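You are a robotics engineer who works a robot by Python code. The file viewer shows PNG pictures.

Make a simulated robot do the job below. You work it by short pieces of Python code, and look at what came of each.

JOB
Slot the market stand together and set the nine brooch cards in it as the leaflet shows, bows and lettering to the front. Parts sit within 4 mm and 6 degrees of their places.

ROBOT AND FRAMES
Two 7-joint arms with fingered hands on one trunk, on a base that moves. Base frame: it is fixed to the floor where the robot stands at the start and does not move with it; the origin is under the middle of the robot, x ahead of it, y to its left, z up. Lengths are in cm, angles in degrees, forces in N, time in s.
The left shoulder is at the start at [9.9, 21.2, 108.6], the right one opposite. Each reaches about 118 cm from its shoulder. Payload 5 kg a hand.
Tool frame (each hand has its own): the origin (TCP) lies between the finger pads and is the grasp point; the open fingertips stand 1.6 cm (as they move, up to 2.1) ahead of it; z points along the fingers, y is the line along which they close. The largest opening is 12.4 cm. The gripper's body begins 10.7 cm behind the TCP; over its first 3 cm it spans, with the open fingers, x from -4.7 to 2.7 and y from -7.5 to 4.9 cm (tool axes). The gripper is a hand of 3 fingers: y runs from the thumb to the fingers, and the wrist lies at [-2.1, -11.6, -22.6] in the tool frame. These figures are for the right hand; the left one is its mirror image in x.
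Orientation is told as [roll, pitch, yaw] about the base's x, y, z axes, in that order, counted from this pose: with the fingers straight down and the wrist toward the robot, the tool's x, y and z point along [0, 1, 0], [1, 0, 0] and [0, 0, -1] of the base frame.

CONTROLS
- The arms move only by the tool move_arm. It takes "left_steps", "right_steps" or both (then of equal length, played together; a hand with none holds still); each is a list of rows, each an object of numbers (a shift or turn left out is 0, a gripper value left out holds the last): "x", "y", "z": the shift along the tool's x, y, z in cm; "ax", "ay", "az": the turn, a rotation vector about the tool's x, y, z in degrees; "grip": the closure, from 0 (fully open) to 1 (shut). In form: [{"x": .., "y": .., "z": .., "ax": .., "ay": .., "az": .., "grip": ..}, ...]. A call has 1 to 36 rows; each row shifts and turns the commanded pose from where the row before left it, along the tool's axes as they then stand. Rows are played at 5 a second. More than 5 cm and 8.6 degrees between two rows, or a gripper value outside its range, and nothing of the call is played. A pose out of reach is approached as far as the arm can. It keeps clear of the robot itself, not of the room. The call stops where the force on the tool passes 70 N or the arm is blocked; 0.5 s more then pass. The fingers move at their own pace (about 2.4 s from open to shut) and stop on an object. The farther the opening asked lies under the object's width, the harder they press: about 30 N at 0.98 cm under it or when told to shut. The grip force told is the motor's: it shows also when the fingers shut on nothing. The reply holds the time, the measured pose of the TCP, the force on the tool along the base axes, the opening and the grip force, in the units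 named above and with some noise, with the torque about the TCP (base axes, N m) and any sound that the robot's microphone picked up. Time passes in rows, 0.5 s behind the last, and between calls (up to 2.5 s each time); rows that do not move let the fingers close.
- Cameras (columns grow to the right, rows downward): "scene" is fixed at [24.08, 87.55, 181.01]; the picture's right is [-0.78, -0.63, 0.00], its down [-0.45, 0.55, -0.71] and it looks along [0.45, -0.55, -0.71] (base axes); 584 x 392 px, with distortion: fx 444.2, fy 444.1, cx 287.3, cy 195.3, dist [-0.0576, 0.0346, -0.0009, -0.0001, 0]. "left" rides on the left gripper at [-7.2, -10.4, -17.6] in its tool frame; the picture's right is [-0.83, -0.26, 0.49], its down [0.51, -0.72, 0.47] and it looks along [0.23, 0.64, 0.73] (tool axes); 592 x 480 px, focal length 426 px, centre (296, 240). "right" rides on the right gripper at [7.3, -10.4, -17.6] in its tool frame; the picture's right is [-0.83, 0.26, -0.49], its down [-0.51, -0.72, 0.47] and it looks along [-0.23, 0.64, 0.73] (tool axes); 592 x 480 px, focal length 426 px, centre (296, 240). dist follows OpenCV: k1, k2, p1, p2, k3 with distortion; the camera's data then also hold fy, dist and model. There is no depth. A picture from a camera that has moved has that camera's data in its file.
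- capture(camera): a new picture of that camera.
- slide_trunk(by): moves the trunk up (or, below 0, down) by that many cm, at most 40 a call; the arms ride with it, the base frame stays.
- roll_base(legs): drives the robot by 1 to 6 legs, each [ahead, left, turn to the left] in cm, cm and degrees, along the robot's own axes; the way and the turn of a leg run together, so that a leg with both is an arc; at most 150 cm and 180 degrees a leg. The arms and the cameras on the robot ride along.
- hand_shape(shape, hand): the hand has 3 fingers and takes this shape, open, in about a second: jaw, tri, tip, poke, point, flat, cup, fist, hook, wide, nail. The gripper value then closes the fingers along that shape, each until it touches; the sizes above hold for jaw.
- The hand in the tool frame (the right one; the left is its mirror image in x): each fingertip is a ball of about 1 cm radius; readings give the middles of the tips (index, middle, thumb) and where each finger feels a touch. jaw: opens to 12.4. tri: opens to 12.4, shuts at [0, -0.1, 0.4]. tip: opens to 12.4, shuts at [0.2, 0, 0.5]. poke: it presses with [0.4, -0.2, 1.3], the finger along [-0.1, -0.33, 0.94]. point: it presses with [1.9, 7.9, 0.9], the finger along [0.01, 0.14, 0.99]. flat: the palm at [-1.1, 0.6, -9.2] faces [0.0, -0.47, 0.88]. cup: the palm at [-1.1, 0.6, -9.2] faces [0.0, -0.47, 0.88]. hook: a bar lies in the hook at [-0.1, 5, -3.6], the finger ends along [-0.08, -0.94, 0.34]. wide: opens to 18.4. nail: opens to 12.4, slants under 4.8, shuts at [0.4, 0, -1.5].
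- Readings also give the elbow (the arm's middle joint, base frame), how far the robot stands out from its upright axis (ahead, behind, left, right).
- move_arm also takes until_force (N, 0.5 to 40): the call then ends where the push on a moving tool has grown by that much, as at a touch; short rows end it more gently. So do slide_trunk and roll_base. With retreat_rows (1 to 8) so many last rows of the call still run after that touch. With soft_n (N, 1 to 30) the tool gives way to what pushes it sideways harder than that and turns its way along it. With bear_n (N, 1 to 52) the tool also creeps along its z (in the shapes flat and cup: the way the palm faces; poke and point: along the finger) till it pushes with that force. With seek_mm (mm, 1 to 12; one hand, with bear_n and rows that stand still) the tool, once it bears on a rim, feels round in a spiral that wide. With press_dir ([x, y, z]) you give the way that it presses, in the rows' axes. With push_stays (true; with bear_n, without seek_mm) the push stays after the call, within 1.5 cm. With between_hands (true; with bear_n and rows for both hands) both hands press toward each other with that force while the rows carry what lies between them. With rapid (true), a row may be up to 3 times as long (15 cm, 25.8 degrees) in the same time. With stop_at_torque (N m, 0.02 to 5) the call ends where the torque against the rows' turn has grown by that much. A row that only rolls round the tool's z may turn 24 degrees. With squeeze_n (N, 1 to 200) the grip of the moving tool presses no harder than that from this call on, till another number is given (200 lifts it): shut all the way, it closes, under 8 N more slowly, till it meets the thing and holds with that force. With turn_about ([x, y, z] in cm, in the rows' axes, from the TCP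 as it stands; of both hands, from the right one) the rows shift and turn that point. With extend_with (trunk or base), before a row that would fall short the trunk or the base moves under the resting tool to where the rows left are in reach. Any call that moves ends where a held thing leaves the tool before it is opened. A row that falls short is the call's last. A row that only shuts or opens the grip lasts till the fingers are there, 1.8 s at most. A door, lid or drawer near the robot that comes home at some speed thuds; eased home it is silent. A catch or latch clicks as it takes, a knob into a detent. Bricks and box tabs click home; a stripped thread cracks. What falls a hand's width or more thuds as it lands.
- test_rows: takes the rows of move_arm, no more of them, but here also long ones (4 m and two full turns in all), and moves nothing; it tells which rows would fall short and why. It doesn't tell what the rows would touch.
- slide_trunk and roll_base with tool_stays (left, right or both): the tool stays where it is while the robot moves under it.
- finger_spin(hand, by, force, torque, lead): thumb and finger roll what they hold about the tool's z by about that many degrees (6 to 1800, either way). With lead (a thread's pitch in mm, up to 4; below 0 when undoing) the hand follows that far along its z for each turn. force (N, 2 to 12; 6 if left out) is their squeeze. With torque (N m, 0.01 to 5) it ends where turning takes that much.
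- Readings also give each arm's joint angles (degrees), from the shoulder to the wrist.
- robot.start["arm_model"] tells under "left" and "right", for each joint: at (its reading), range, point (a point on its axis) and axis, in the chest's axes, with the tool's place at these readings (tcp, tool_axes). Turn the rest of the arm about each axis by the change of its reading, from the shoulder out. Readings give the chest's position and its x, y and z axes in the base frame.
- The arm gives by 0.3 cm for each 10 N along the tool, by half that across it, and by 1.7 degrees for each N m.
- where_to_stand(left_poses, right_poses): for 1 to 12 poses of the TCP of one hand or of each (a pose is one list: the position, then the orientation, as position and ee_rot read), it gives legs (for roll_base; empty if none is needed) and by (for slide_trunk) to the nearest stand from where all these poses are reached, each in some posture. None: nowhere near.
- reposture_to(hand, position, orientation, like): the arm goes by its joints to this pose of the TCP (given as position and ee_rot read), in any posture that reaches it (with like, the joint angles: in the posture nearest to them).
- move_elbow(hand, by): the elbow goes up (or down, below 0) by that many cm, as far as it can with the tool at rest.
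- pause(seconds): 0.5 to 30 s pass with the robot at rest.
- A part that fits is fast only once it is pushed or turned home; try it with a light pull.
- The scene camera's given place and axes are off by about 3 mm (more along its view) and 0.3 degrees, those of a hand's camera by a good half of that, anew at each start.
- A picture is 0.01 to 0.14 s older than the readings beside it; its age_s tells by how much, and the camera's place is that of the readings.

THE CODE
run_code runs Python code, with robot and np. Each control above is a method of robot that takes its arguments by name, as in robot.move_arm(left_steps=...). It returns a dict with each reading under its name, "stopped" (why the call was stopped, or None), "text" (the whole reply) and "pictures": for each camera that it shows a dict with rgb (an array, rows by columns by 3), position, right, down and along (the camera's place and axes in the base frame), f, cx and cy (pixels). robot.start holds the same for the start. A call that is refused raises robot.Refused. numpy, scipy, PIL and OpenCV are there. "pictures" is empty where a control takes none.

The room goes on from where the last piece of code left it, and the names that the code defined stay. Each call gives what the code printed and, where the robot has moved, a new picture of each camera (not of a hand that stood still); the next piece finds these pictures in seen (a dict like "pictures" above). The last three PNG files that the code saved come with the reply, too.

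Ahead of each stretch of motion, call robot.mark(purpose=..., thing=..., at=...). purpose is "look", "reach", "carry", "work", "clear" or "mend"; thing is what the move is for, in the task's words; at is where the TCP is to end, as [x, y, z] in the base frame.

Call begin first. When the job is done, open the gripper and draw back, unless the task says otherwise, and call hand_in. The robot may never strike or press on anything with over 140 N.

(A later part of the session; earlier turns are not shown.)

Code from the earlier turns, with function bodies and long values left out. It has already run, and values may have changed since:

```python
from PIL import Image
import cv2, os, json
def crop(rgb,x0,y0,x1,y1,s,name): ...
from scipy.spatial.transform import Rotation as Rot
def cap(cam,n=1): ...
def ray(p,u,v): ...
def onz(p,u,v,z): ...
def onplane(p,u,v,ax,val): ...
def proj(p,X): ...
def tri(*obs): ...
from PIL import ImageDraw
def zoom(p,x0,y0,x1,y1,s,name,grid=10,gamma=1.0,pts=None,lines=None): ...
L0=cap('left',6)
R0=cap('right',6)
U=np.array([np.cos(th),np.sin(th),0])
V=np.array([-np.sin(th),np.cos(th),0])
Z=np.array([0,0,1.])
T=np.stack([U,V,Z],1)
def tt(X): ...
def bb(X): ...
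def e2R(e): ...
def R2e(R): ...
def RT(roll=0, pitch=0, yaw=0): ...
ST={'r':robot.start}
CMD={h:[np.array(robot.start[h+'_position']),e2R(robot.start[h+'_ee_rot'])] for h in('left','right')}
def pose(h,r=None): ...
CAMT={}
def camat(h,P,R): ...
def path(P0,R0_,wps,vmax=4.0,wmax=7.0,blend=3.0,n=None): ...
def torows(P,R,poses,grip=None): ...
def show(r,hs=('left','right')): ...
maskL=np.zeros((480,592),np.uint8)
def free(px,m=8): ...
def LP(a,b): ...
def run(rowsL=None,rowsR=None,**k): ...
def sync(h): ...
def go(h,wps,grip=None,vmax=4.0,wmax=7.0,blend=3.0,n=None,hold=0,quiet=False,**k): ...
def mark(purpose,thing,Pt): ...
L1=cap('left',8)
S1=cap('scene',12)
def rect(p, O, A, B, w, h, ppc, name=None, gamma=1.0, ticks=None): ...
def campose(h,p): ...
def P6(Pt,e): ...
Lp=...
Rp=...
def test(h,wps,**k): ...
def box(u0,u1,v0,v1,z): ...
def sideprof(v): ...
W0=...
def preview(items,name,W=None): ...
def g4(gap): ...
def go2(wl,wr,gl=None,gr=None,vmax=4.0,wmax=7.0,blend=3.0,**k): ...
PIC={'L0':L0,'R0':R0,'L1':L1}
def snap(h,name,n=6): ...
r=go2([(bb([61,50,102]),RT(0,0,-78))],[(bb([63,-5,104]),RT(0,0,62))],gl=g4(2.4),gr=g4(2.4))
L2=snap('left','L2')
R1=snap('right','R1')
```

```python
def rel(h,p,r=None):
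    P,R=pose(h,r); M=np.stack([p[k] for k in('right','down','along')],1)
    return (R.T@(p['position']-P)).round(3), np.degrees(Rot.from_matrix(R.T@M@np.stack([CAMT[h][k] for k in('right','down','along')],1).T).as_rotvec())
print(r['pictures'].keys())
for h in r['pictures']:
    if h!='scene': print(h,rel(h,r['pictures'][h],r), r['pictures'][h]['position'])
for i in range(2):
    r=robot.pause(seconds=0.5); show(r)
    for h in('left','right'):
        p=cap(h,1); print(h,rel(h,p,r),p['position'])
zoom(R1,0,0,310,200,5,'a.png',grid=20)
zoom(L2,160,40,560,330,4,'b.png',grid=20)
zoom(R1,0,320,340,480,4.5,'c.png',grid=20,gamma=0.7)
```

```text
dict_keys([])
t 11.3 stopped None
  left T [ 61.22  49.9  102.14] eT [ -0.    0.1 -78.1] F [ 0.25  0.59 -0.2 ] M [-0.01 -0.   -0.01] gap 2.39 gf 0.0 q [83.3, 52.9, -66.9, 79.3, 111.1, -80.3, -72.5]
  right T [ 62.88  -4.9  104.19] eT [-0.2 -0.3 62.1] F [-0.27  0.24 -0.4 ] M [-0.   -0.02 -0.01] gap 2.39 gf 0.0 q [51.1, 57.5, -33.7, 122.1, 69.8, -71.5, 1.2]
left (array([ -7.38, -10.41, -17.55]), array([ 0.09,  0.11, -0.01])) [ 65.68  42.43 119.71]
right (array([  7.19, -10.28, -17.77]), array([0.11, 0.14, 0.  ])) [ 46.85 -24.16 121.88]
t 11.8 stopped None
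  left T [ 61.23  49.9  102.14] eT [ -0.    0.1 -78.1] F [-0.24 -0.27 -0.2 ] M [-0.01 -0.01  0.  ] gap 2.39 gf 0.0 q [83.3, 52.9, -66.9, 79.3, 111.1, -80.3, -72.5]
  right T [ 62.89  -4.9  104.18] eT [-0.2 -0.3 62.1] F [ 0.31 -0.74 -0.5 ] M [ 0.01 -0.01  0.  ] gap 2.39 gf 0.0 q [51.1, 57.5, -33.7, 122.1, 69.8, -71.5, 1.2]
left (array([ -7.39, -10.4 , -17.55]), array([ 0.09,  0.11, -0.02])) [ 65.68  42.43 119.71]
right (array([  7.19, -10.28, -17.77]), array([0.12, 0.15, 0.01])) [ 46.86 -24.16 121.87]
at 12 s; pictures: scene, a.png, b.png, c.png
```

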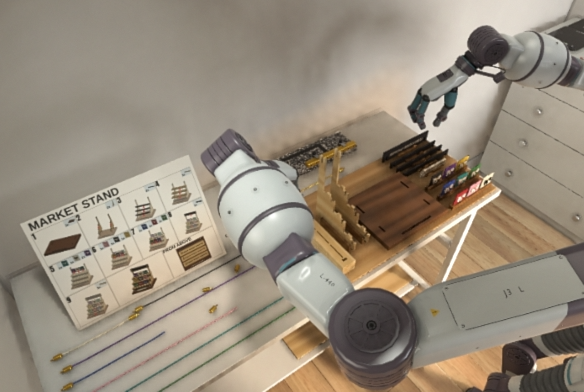

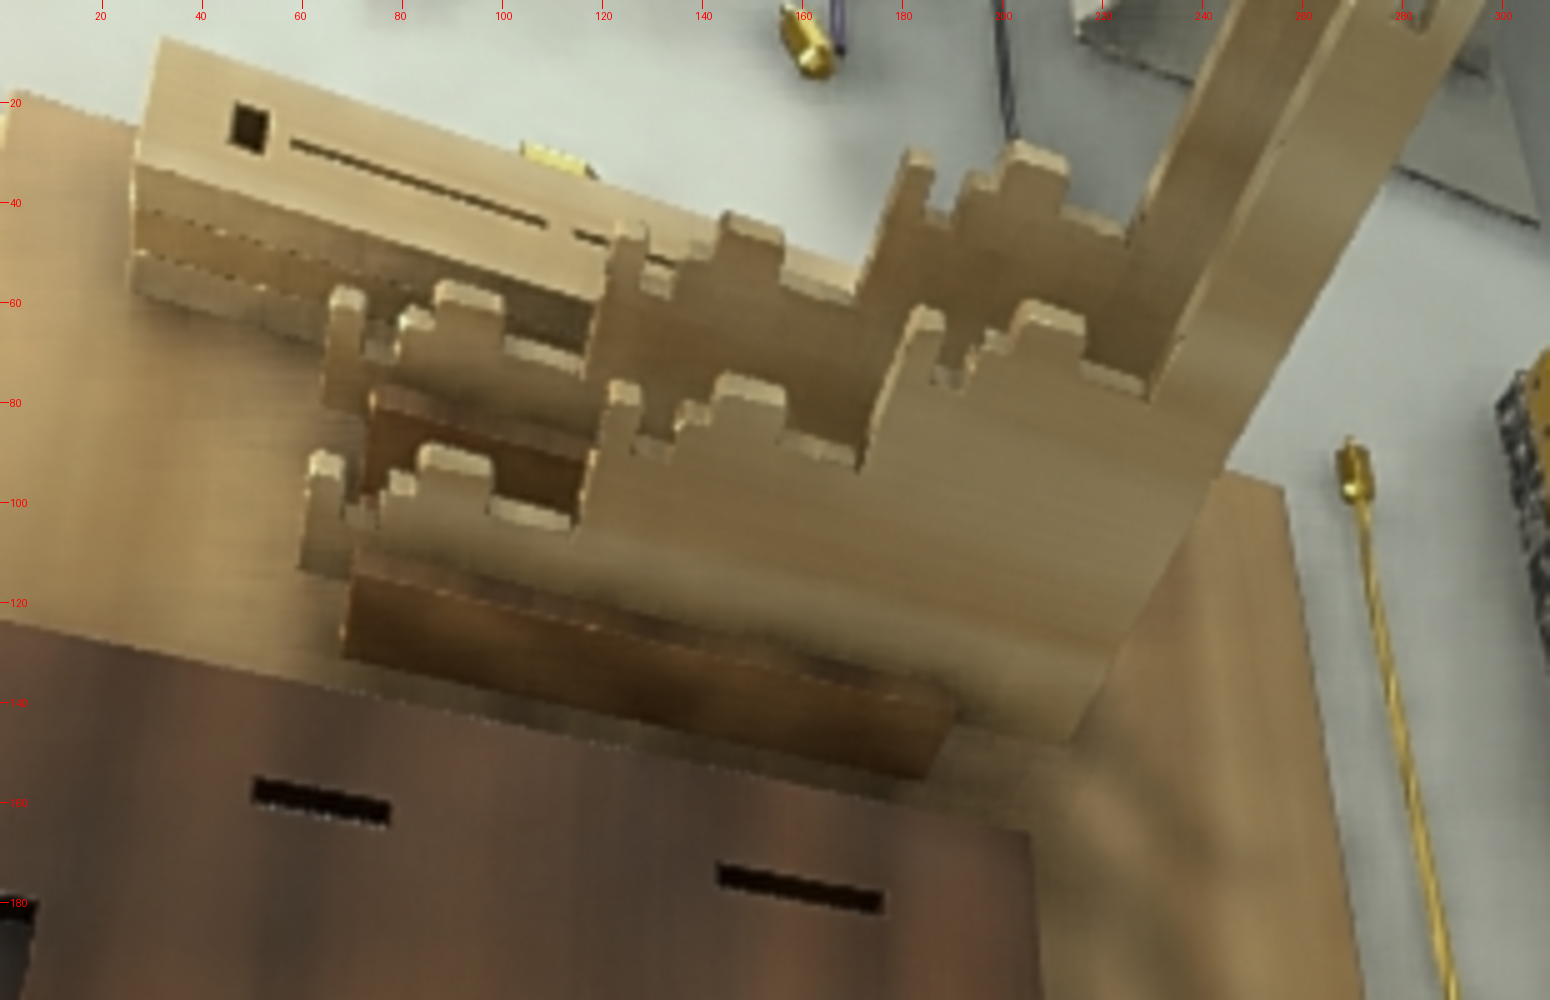

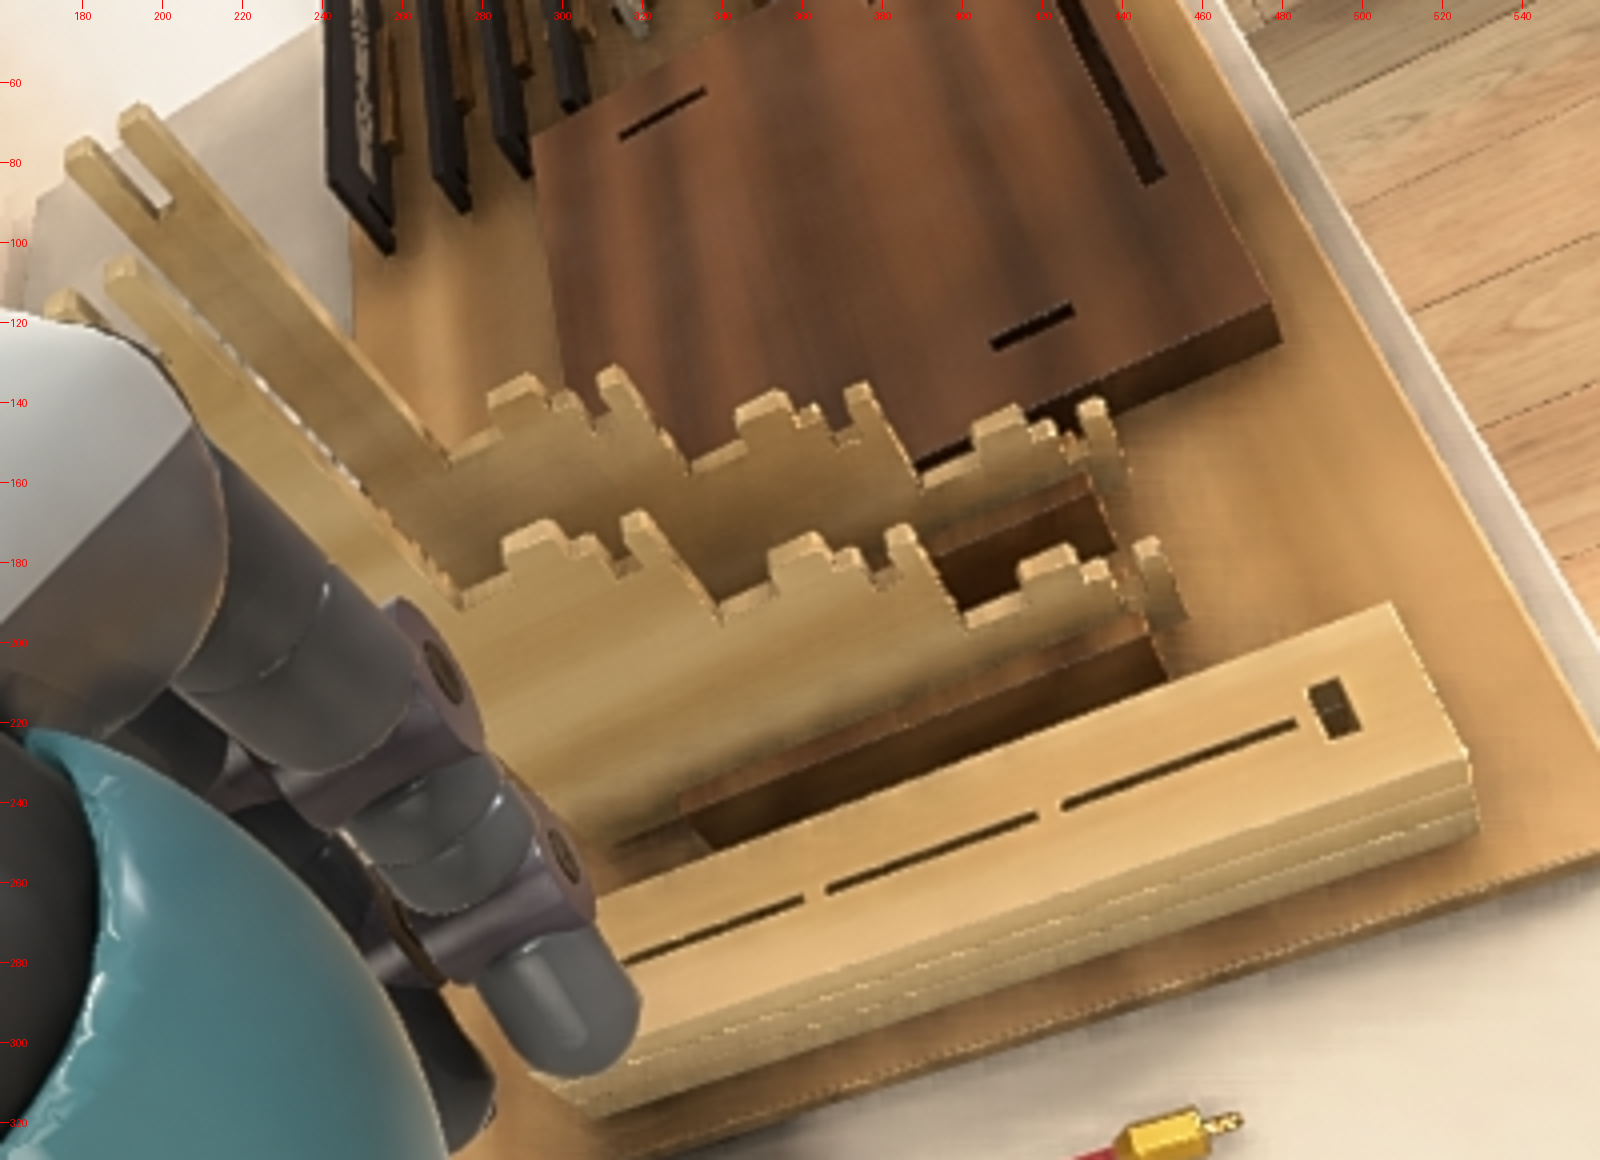

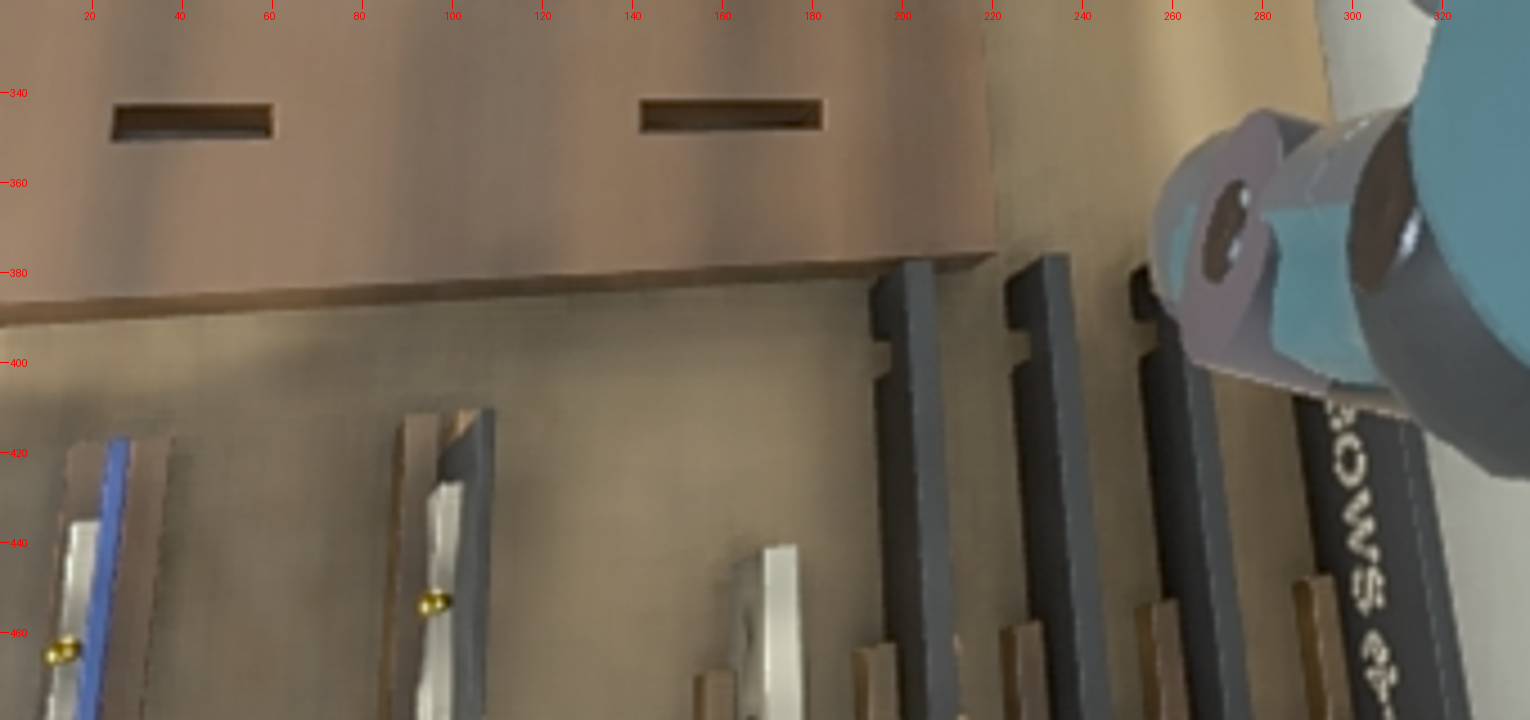

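```python
L2=snap('left','L2',8);R1=snap('right','R1',8)
def multi(items,name,r=14,s=12,cols=4,gamma=0.8):
    ims=[]
    for it in items:
        p,u,v=it[:3]; x0,y0=int(round(u))-r,int(round(v))-r
        src=np.pad(p['rgb'],((60,60),(60,60),(0,0)))[y0+60:y0+60+2*r+1,x0+60:x0+60+2*r+1]
        src=(255*(src/255.)**gamma).astype(np.uint8)
        im=Image.fromarray(src).resize(((2*r+1)*s,)*2,Image.BICUBIC); d=ImageDraw.Draw(im)
        for k in range(2*r+1):
            a=(k+.5)*s
            if (x0+k)%5==0: d.line([(a,0),(a,7)],fill=(255,0,0)); d.text((a-8,8),str(x0+k),fill=(255,0,0))
            if (y0+k)%5==0: d.line([(0,a),(7,a)],fill=(255,0,0)); d.text((8,a-5),str(y0+k),fill=(255,0,0))
        a,b=(u-x0+.5)*s,(v-y0+.5)*s; d.line([(a-4,b),(a+4,b)],fill=(0,255,0)); d.line([(a,b-4),(a,b+4)],fill=(0,255,0))
        d.rectangle([0,0,im.size[0]-1,im.size[1]-1],outline=(255,255,255)); ims.append(np.array(im))
    while len(ims)%cols: ims.append(np.zeros_like(ims[0]))
    Image.fromarray(np.vstack([np.hstack(ims[i:i+cols]) for i in range(0,len(ims),cols)])).save(name)
def darkblob(p,u,v,r=25):
    g=p['rgbf'].mean(2); x0,y0=max(int(u)-r,0),max(int(v)-r,0); w=g[y0:int(v)+r,x0:int(u)+r]
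    bg=cv2.medianBlur(w.astype(np.uint8),25).astype(float); d=1-w/bg
    m=(d>0.25).astype(np.uint8); n,lab=cv2.connectedComponents(m); k=lab[int(v)-y0,int(u)-x0]
    mm=cv2.dilate((lab==k).astype(np.uint8),np.ones((3,3)))>0; dd=np.clip(d/np.percentile(d[lab==k],60),0,1)*mm
    yy,xx=np.mgrid[:w.shape[0],:w.shape[1]]; return x0+(dd*xx).sum()/dd.sum(),y0+(dd*yy).sum()/dd.sum()
for n,a,b,c in(('LF',(64,160),(417,121),(381,228)),('RB',(162,345),(325,68),(403,184)),('RF',(43,347),(385,35),(426,201)),('LB',(160,177),None,(360,209))):
    obs=[(R1,*darkblob(R1,*a))]+([(L2,*darkblob(L2,*b))] if b else []); s=(S1,*darkblob(S1,*c,r=15))
    print(n,[np.round(o[1:],2) for o in obs+[s]])
    if b: X,e=tri(*obs); print('  RL',tt(X),e)
    X,e=tri(obs[0],s); print('  RS',tt(X),e)
for n,a,b in(('in post3',(184.5,62),(312,133)),('in post2',(124.5,77.5),(374,136.5)),('in post1',(64.7,92),(432.5,141)),('in peg3',(210,62.5),(288,136.5)),('in peg2',(150,77.5),(350,140.5)),('in peg1',(91,91.5),(409,144)),
  ('out post3',(183,31),(318,169)),('out post1',(69,59),(446,176)),('out peg3',(207,31),(292,173)),('out peg1',(93.5,59),(421.5,179)),('shelf FL',(32.5,7),(526,227)),('shelf FR',(26.5,30),(507,190))):
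    X,e=tri((R1,*a),(L2,*b)); print(n,tt(X),e)
```

```text
LF [array([ 63.64, 159.94]), array([418.09, 121.39]), array([381.59, 228.59])]
  RL [52.59 19.77 82.83] [0.04, 0.04]
  RS [52.58 19.75 82.88] [0.04, 0.04]
RB [array([161.6, 345.2]), array([325.47,  67.66]), array([403.85, 184.09])]
  RL [62.06  0.78 82.8 ] [0.03, 0.03]
  RS [62.08  0.77 82.91] [0.08, 0.08]
RF [array([ 42.02, 346.72]), array([384.87,  34.72]), array([426.59, 201.81])]
  RL [52.58  0.77 82.8 ] [0.01, 0.01]
  RS [52.53  0.74 82.86] [0.05, 0.05]
LB [array([159.39, 177.49]), array([359.43, 208.72])]
  RS [62.14 19.77 82.94] [0.14, 0.14]
in post3 [61.79 26.35 93.61] [0.01, 0.01]
in post2 [56.85 26.23 89.63] [0.01, 0.01]
in post1 [51.91 26.23 85.63] [0.04, 0.04]
in peg3 [64.04 26.29 94.53] [0.08, 0.08]
in peg2 [59.11 26.25 90.55] [0.04, 0.04]
in peg1 [54.17 26.22 86.62] [0.02, 0.02]
out post3 [61.8  31.2  93.57] [0.03, 0.03]
out post1 [51.94 31.17 85.64] [0.06, 0.06]
out peg3 [64.04 31.22 94.53] [0.08, 0.08]
out peg1 [54.14 31.15 86.61] [0.01, 0.01]
shelf FL [47.72 38.74 84.78] [0.02, 0.02]
shelf FR [47.68 34.62 84.84] [0.05, 0.05]
at 12 s; pictures: none, as the robot has not moved
```

```python
def ortho(p,kind,val,a0,a1,b0,b1,ppc,name=None,gamma=0.8,lines=None,step=1):
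    # kind 'v': plane v=val, right=u (a), up=z (b); 'u': right=-v, up=z ; 'z': right=-v (a is v), up=u (b)
    if kind=='v': O=bb([a0,val,b1]);A=U;B=-Z; f=lambda a,b:((a-a0)*ppc,(b1-b)*ppc)
    if kind=='u': O=bb([val,a1,b1]);A=-V;B=-Z; f=lambda a,b:((a1-a)*ppc,(b1-b)*ppc)
    if kind=='z': O=bb([b1,a1,val]);A=-V;B=-U; f=lambda a,b:((a1-a)*ppc,(b1-b)*ppc)
    im=Image.fromarray(rect(p,O,A,B,a1-a0,b1-b0,ppc,gamma=gamma)); d=ImageDraw.Draw(im)
    aa=np.arange(np.ceil(a0/step)*step,a1,step); bs=np.arange(np.ceil(b0/step)*step,b1,step)
    for a in aa:
        x=f(a,0)[0]; d.text((x-6,2),f'{a:g}',fill=(255,0,0))
        for b in bs:
            y=f(a,b)[1]; d.line([(x-2,y),(x+2,y)],fill=(255,0,0)); d.line([(x,y-2),(x,y+2)],fill=(255,0,0))
    for b in bs: d.text((2,f(0,b)[1]-5),f'{b:g}',fill=(255,0,0))
    for L in lines or []: d.line([f(*q) for q in L],fill=(0,255,255))
    if name: im.save(name)
    return np.array(im)
def hs(ims,name,ax=1):
    o=1-ax; m=max(i.shape[o] for i in ims)
    ims=[np.pad(i,[(0,m-i.shape[0] if o==0 else 4),(0,m-i.shape[1] if o==1 else 4),(0,0)]) for i in ims]
    Image.fromarray(np.concatenate(ims,ax)).save(name)
ortho(R1,'v',25.95,50,71,79.5,106,45,'a.png')
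ortho(L2,'v',26.55,50,71,84,107,45,'b.png')
hs([ortho(R1,'z',82.8,-3,3,50,69,50),ortho(R1,'z',82.8,17,24,50,69,50),ortho(L2,'z',82.8,-3,24,45,69,30)],'c.png')
```

```text
at 12 s; pictures: a.png, b.png, c.png
```

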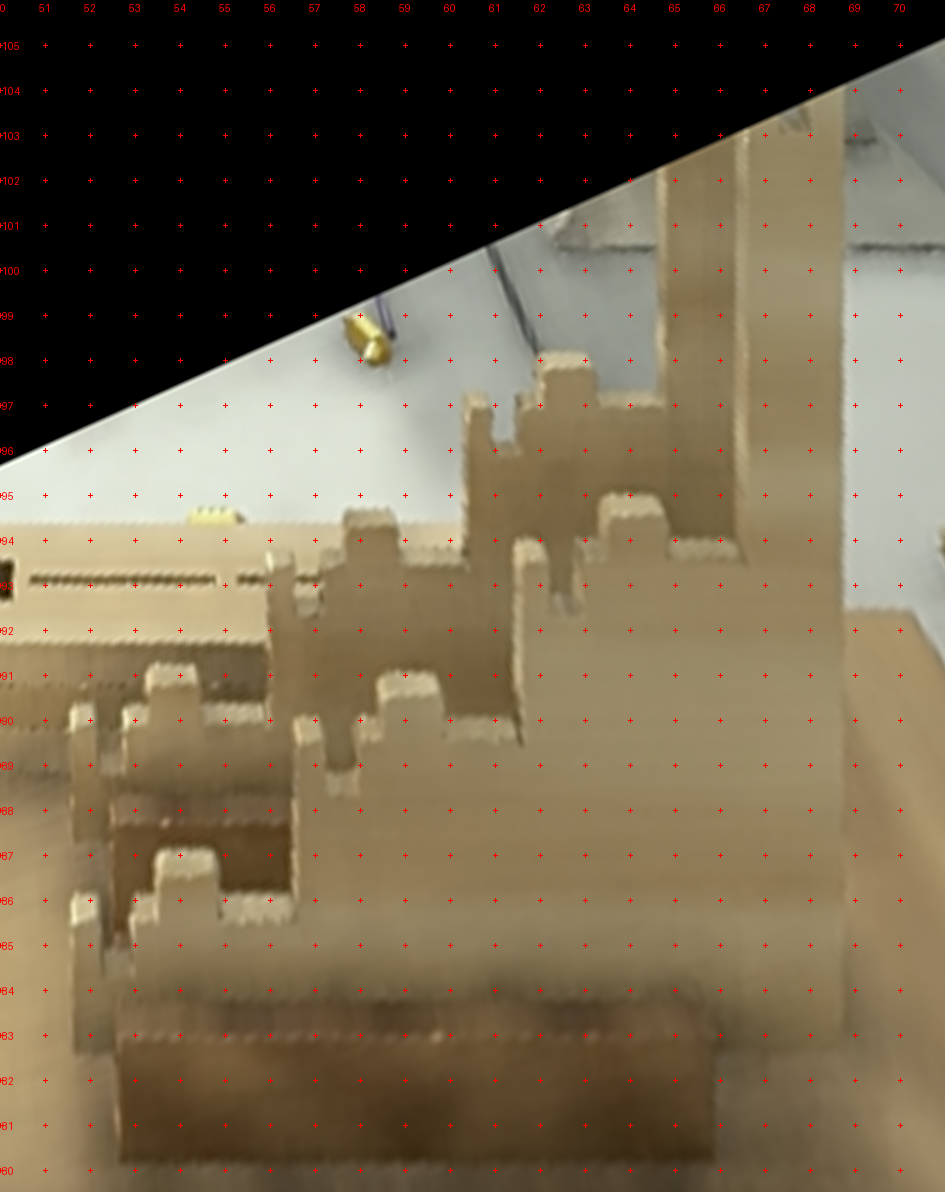

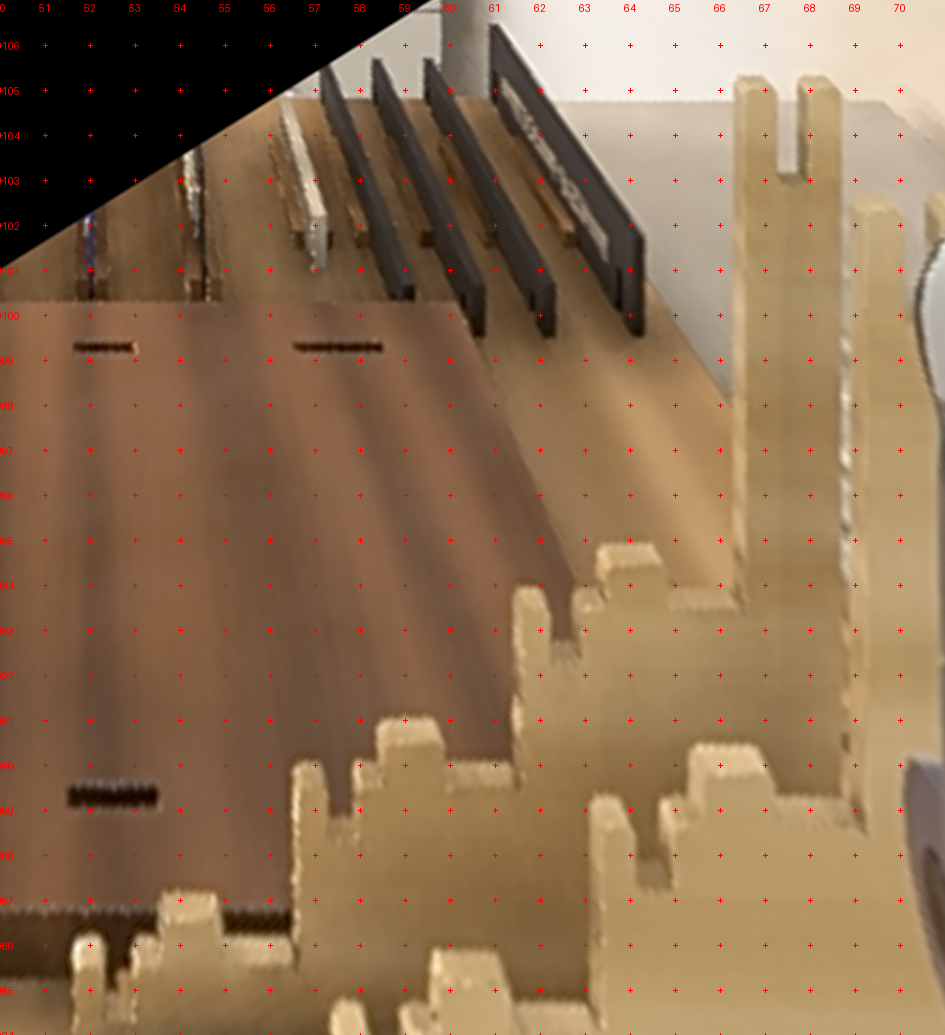

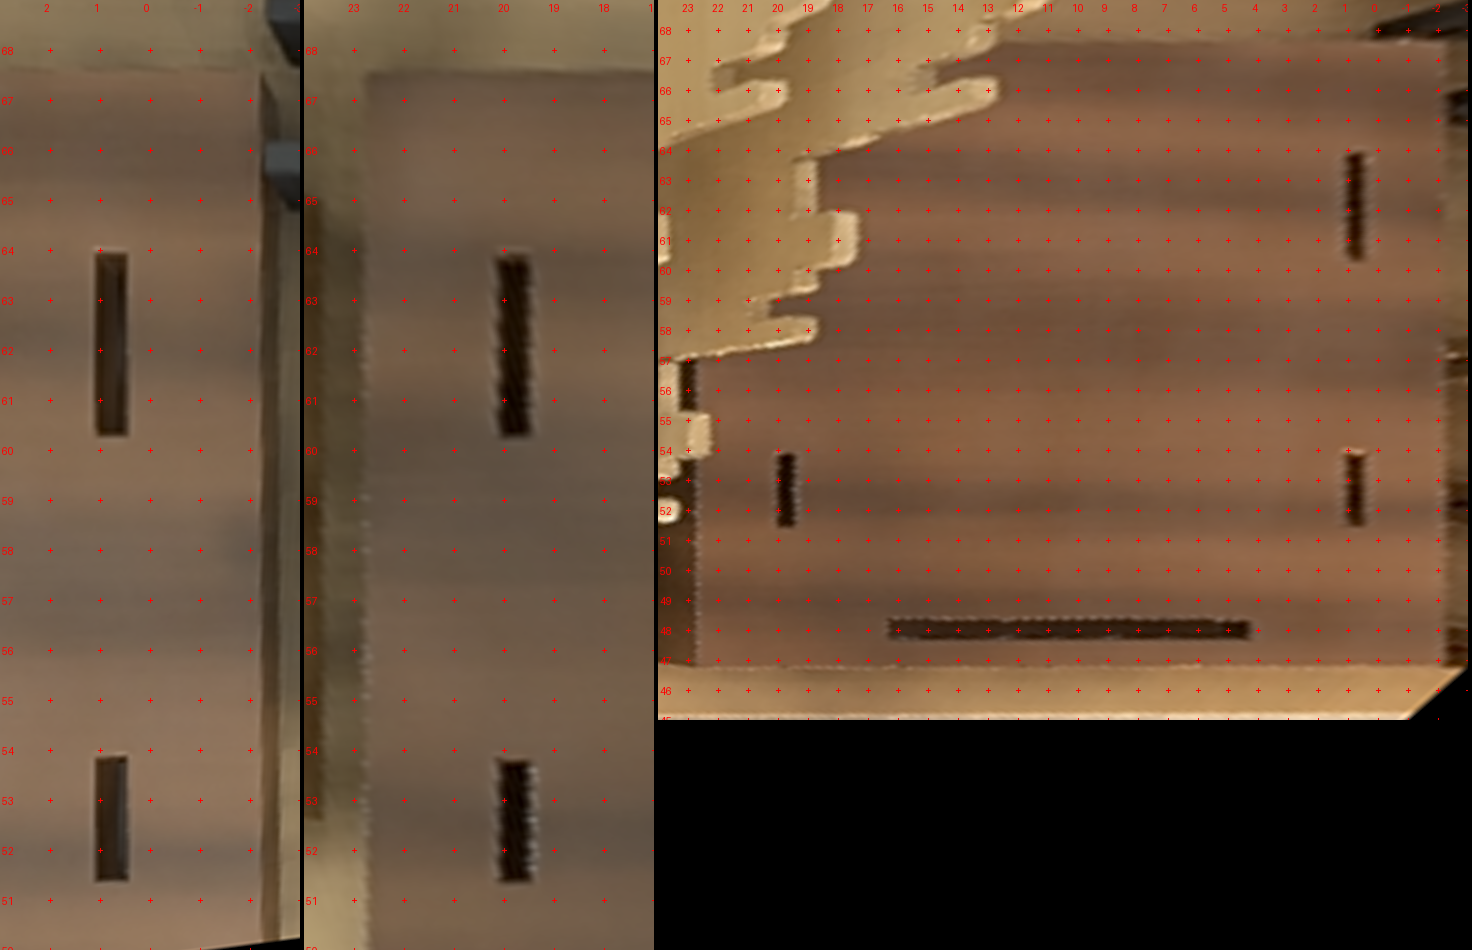

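```python
def toolcam(h): 
    c=dict(CAMT[h]); c.update(f=426.2,cx=296.,cy=240.); return c
cl=toolcam('left'); cr=toolcam('right')
print('tip idx',proj(cl,[[-0.89,2.14,0.54],[1.52,2.18,0.46],[0.01,-2.36,0.3]]))
for x in(-1.8,-2.1):
    print(x,[onplane(cl,u,v,0,x) for u,v in((271,208),(300,253))])
for x in(1.0,1.3): print('thumb joint',onplane(cr,272,371,0,x), onplane(cr,306,367,0,x+.3))
S2=cap('scene',12)
P,R=pose('right')
lines=[]
for y in range(-8,9,2): lines.append(proj(S2,[P+R@[0,y,2],P+R@[0,y,-14]]))
for z in range(-14,3,2): lines.append(proj(S2,[P+R@[0,-8,z],P+R@[0,8,z]]))
zoom(S2,395,20,520,145,8,'a.png',lines=None)
a=rect(S2,P+R@[0,10,-18],-R[:,1],R[:,2],22,22,40)
im=Image.fromarray(a);d=ImageDraw.Draw(im)
for y in range(-12,11):
    for z in range(-18,4):
        d.point([((10-y)*40,(z+18)*40)],fill=(255,0,0)); d.ellipse([(10-y)*40-1,(z+18)*40-1,(10-y)*40+1,(z+18)*40+1],fill=(255,0,0))
    d.text(((10-y)*40,2),str(y),fill=(255,0,0))
for z in range(-18,4): d.text((2,(z+18)*40),str(z),fill=(255,0,0))
im.save('b.png')
```

```text
tip idx [[306.31 290.07]
 [268.77 309.99]
 [314.34 373.46]]
-1.8 [array([-1.8 ,  5.08, -3.16]), array([-1.8 ,  3.19, -1.14])]
-2.1 [array([-2.1 ,  4.2 , -3.99]), array([-2.1 ,  2.42, -2.08])]
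thumb joint [ 1.   -3.09 -1.08] [ 1.3  -4.11 -4.91]
thumb joint [ 1.3  -3.45 -1.87] [ 1.6  -4.43 -5.55]
at 12 s; pictures: a.png, b.png
```

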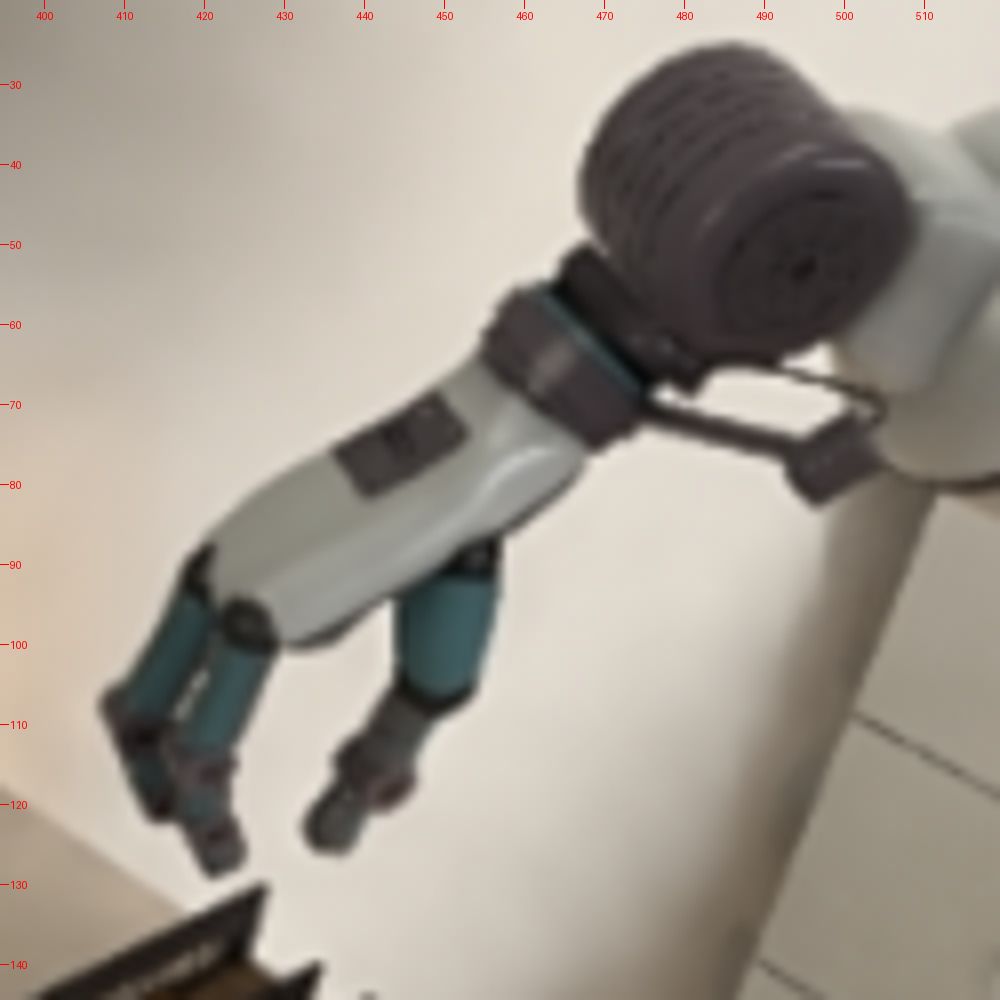

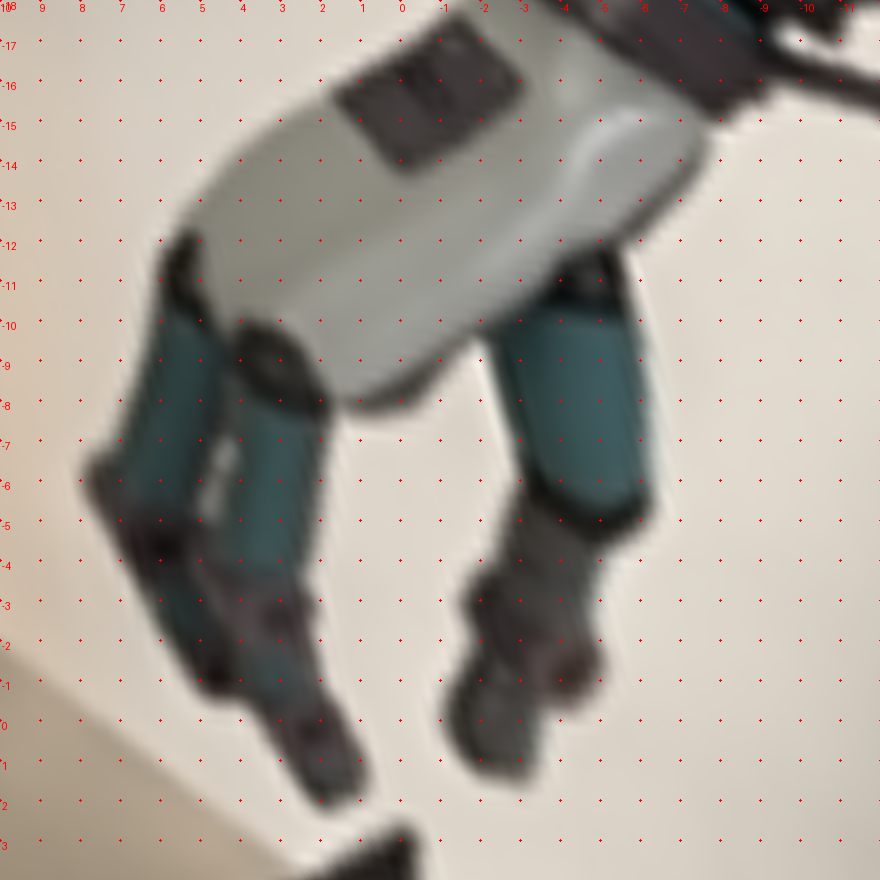

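```python
for h,sx in(('left',-1),('right',1)): CAMT[h]['position']=np.array([7.25*sx,-10.4,-17.6])
def Ry(a): return Rot.from_rotvec(np.radians(a)*V).as_matrix()
def Rx(a): return Rot.from_rotvec(np.radians(a)*U).as_matrix()
def Rz(a): return Rot.from_rotvec(np.radians(a)*Z).as_matrix()
RsR=Ry(-20)@RT(0,0,90); RsL=Ry(-20)@RT(0,0,-90); print(T.T@RsR)
G=bb([59.0,26.25,88.3]); pre=G-RsR[:,2]*5.5
w=[(pre-RsR[:,2]*3-V*3,RsR),(pre,RsR)]
test('right',w+[(G,RsR)])
def settle(t=0.6,hs=()):
    r=robot.pause(seconds=t); ST['r']=r
    if hs: show(r,hs)
    return r
def camtcp(h,p=None):
    P,R=campose(h,p or cap(h,1)); return P,R
mark('reach','inner side piece',tt(G))
r=go('right',w,grip=g4(1.7))
settle(0.6,('right',))
R2=snap('right','R2'); P,R=camtcp('right',R2); print('cam tcp',tt(P),tt(np.degrees(Rot.from_matrix(R@RsR.T).as_rotvec())),'cmd',tt(pre))
print(ST['r']['right_fingertips'])
hs([ortho(R2,'v',25.95,50,64,79.5,96,50),np.array(Image.fromarray(R2['rgb'][200:440,200:400]).resize((700,840),Image.BICUBIC))],'a.png')
```

```text
[[-0.94  0.    0.34]
 [ 0.    1.    0.  ]
 [-0.34  0.   -0.94]]
12 every row is in reach
t 14.5 stopped None
  right T [56.95 26.39 93.43] eT [-19.8   0.1  90.1] F [ 0.88 -0.17  0.2 ] M [-0.01  0.03  0.03] gap 1.74 gf 0.1 q [58.7, 24.4, -59.2, 111.9, 39.0, -70.3, -12.2]
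  > right joints allow a turn about the tool's z of: [150.0, -200.0]
   err T [-0.17  0.14 -0.04] [-0.1  0.2  0.1]
t 15.1 stopped None
  right T [56.96 26.39 93.42] eT [-19.9   0.   90. ] F [0.6  0.07 0.4 ] M [0.02 0.01 0.01] gap 1.74 gf 0.0 q [58.7, 24.4, -59.2, 111.9, 38.9, -70.1, -12.2]
cam tcp [57.05 26.42 93.56] [0.09 0.22 0.08] cmd [57.12 26.25 93.47]
[[0.76, 1.78, 0.46], [-1.54, 1.86, 0.43], [0.0, -1.94, 0.32]]
at 15 s; pictures: scene, right, a.png
```

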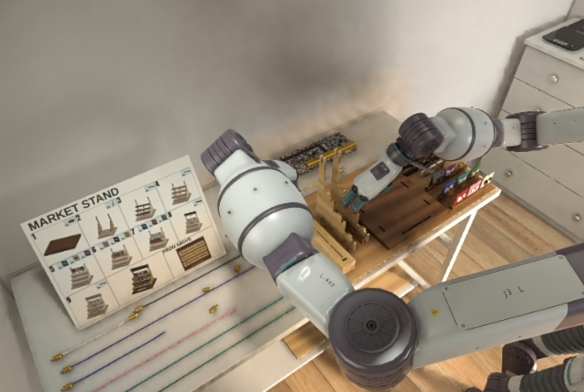

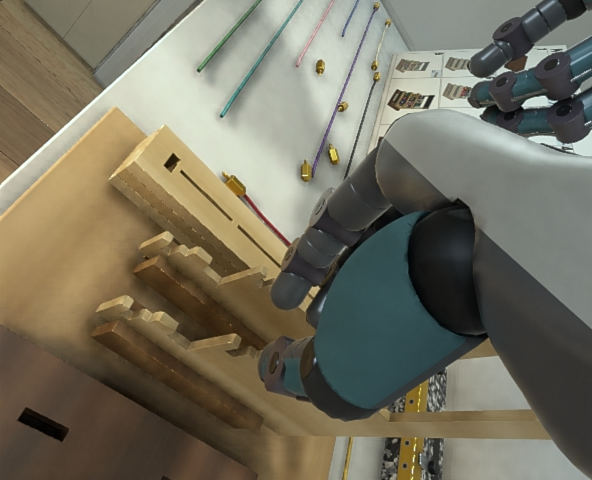

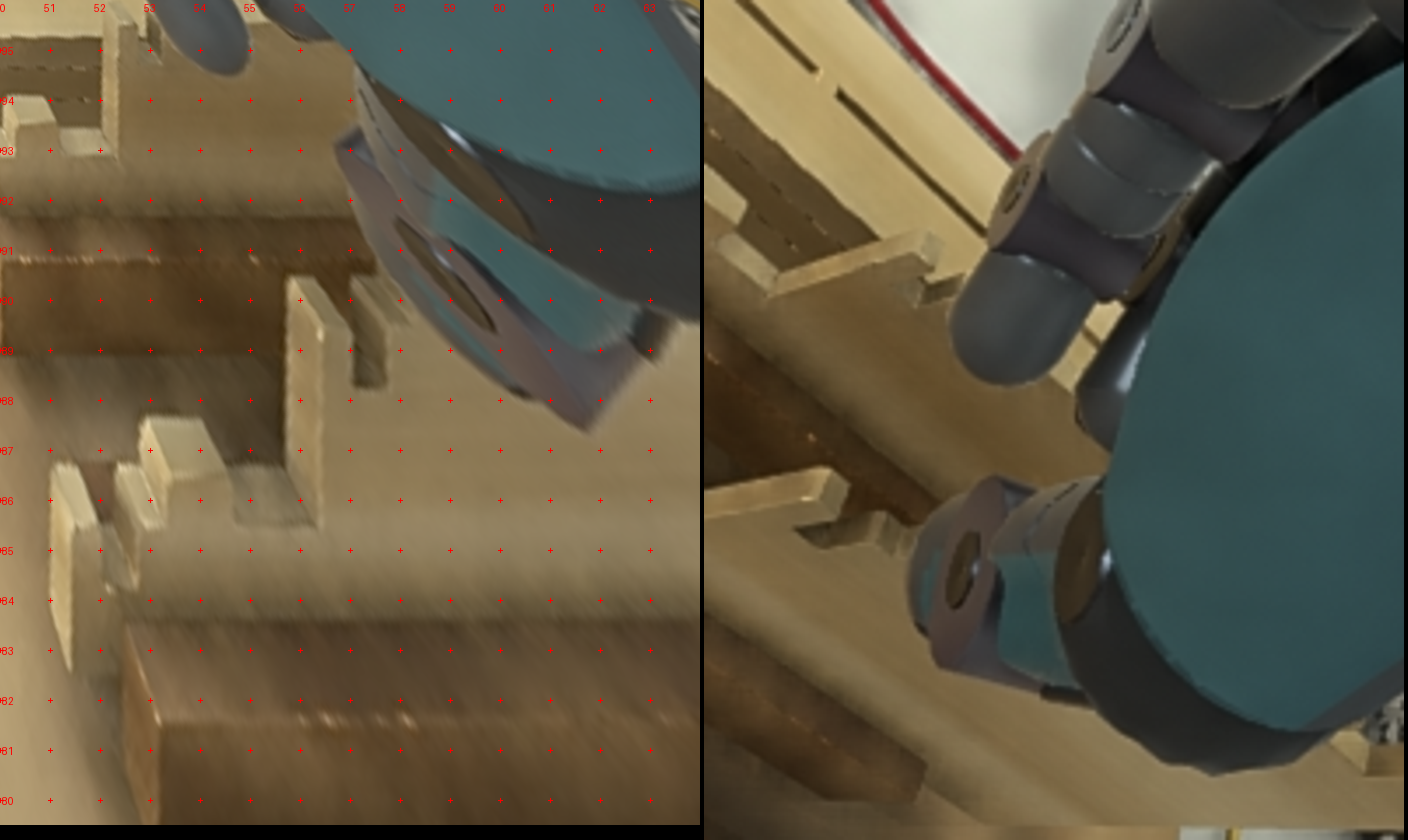

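```python
sync('right')
G=bb([58.95,26.27,88.25])
r=go('right',[(G,RsR)],vmax=1.5,until_force=5)
if not r['stopped']:
    r=robot.move_arm(right_steps=[{'grip':1.0}]); show(r,('right',))
    r=settle(0.6,('right',)); print(r['right_fingertips'])
```

```text
t 18.1 stopped stopped in row 6 (right hand): the force on the tool changed by as much as was asked; the commanded pose now lies on the row's line, as far along as the tool got
  right T [59.18 26.24 88.8 ] eT [-20.2  -0.5  89.8] F [ 0.84 -3.4   0.7 ] M [ 0.09 -0.   -0.09] gap 1.67 gf 0.0 q [56.5, 24.6, -59.9, 106.9, 37.9, -64.3, -15.2]
  > right_touch: [-, [-1.14, 4.8, -1.08], -]
  > right joints allow a turn about the tool's z of: [160.0, -200.0]
  > stopped in row 6 (right hand): the force on the tool changed by as much as was asked; the commanded pose now lies on the row's line, as far along as the tool got
at 18 s; pictures: scene, right
```

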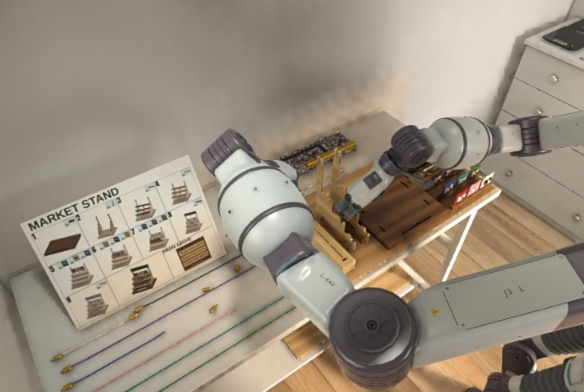

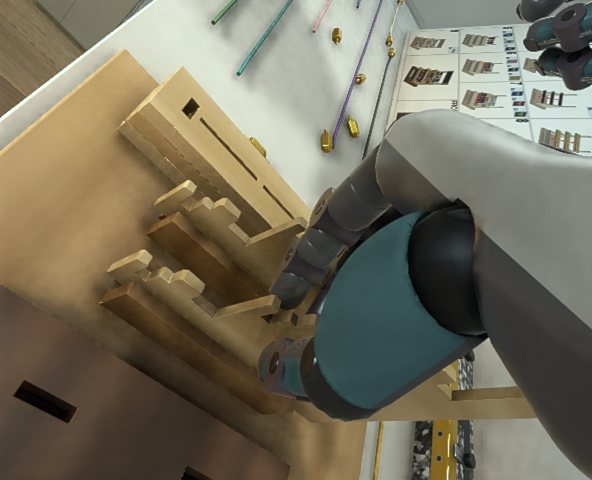

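```python
r=robot.move_arm(right_steps=[{'grip':1.0}]); show(r,('right',))
r=settle(0.6,('right',)); print(r['right_fingertips'])
R3=snap('right','R3'); L3=snap('left','L3')
zoom(R2,460,0,592,150,7,'a.png',gamma=0.6)
zoom(L3,160,20,460,260,4,'b.png',grid=20,gamma=0.7)
```

```text
t 19.4 stopped None
  right T [59.05 26.42 88.76] eT [-20.1  -0.3  90. ] F [-0.01  0.41 -0.3 ] M [-0.01  0.01  0.06] gap 0.5 gf 30.1 q [56.6, 24.5, -60.0, 106.8, 37.9, -64.5, -15.3]
  > right_touch: [[0.76, 0.04, 0.4], [-1.62, 0.14, 0.4], [-0.01, -0.57, 0.32]]
  > right joints allow a turn about the tool's z of: [160.0, -200.0]
t 20.0 stopped None
  right T [59.07 26.45 88.8 ] eT [-20.2  -0.4  89.9] F [0.1  0.75 0.6 ] M [ 0.07 -0.02 -0.1 ] gap 0.28 gf 30.7 q [56.5, 24.5, -60.0, 106.9, 37.8, -64.4, -15.2]
  > right_touch: [[1.48, 0.02, 0.35], [-1.37, 0.14, 0.35], [0.27, -0.58, 0.27]]
[[1.48, 0.68, 0.52], [-1.4, 0.77, 0.38], [0.06, -1.39, 0.33]]
at 20 s; pictures: scene, right, a.png, b.png
```

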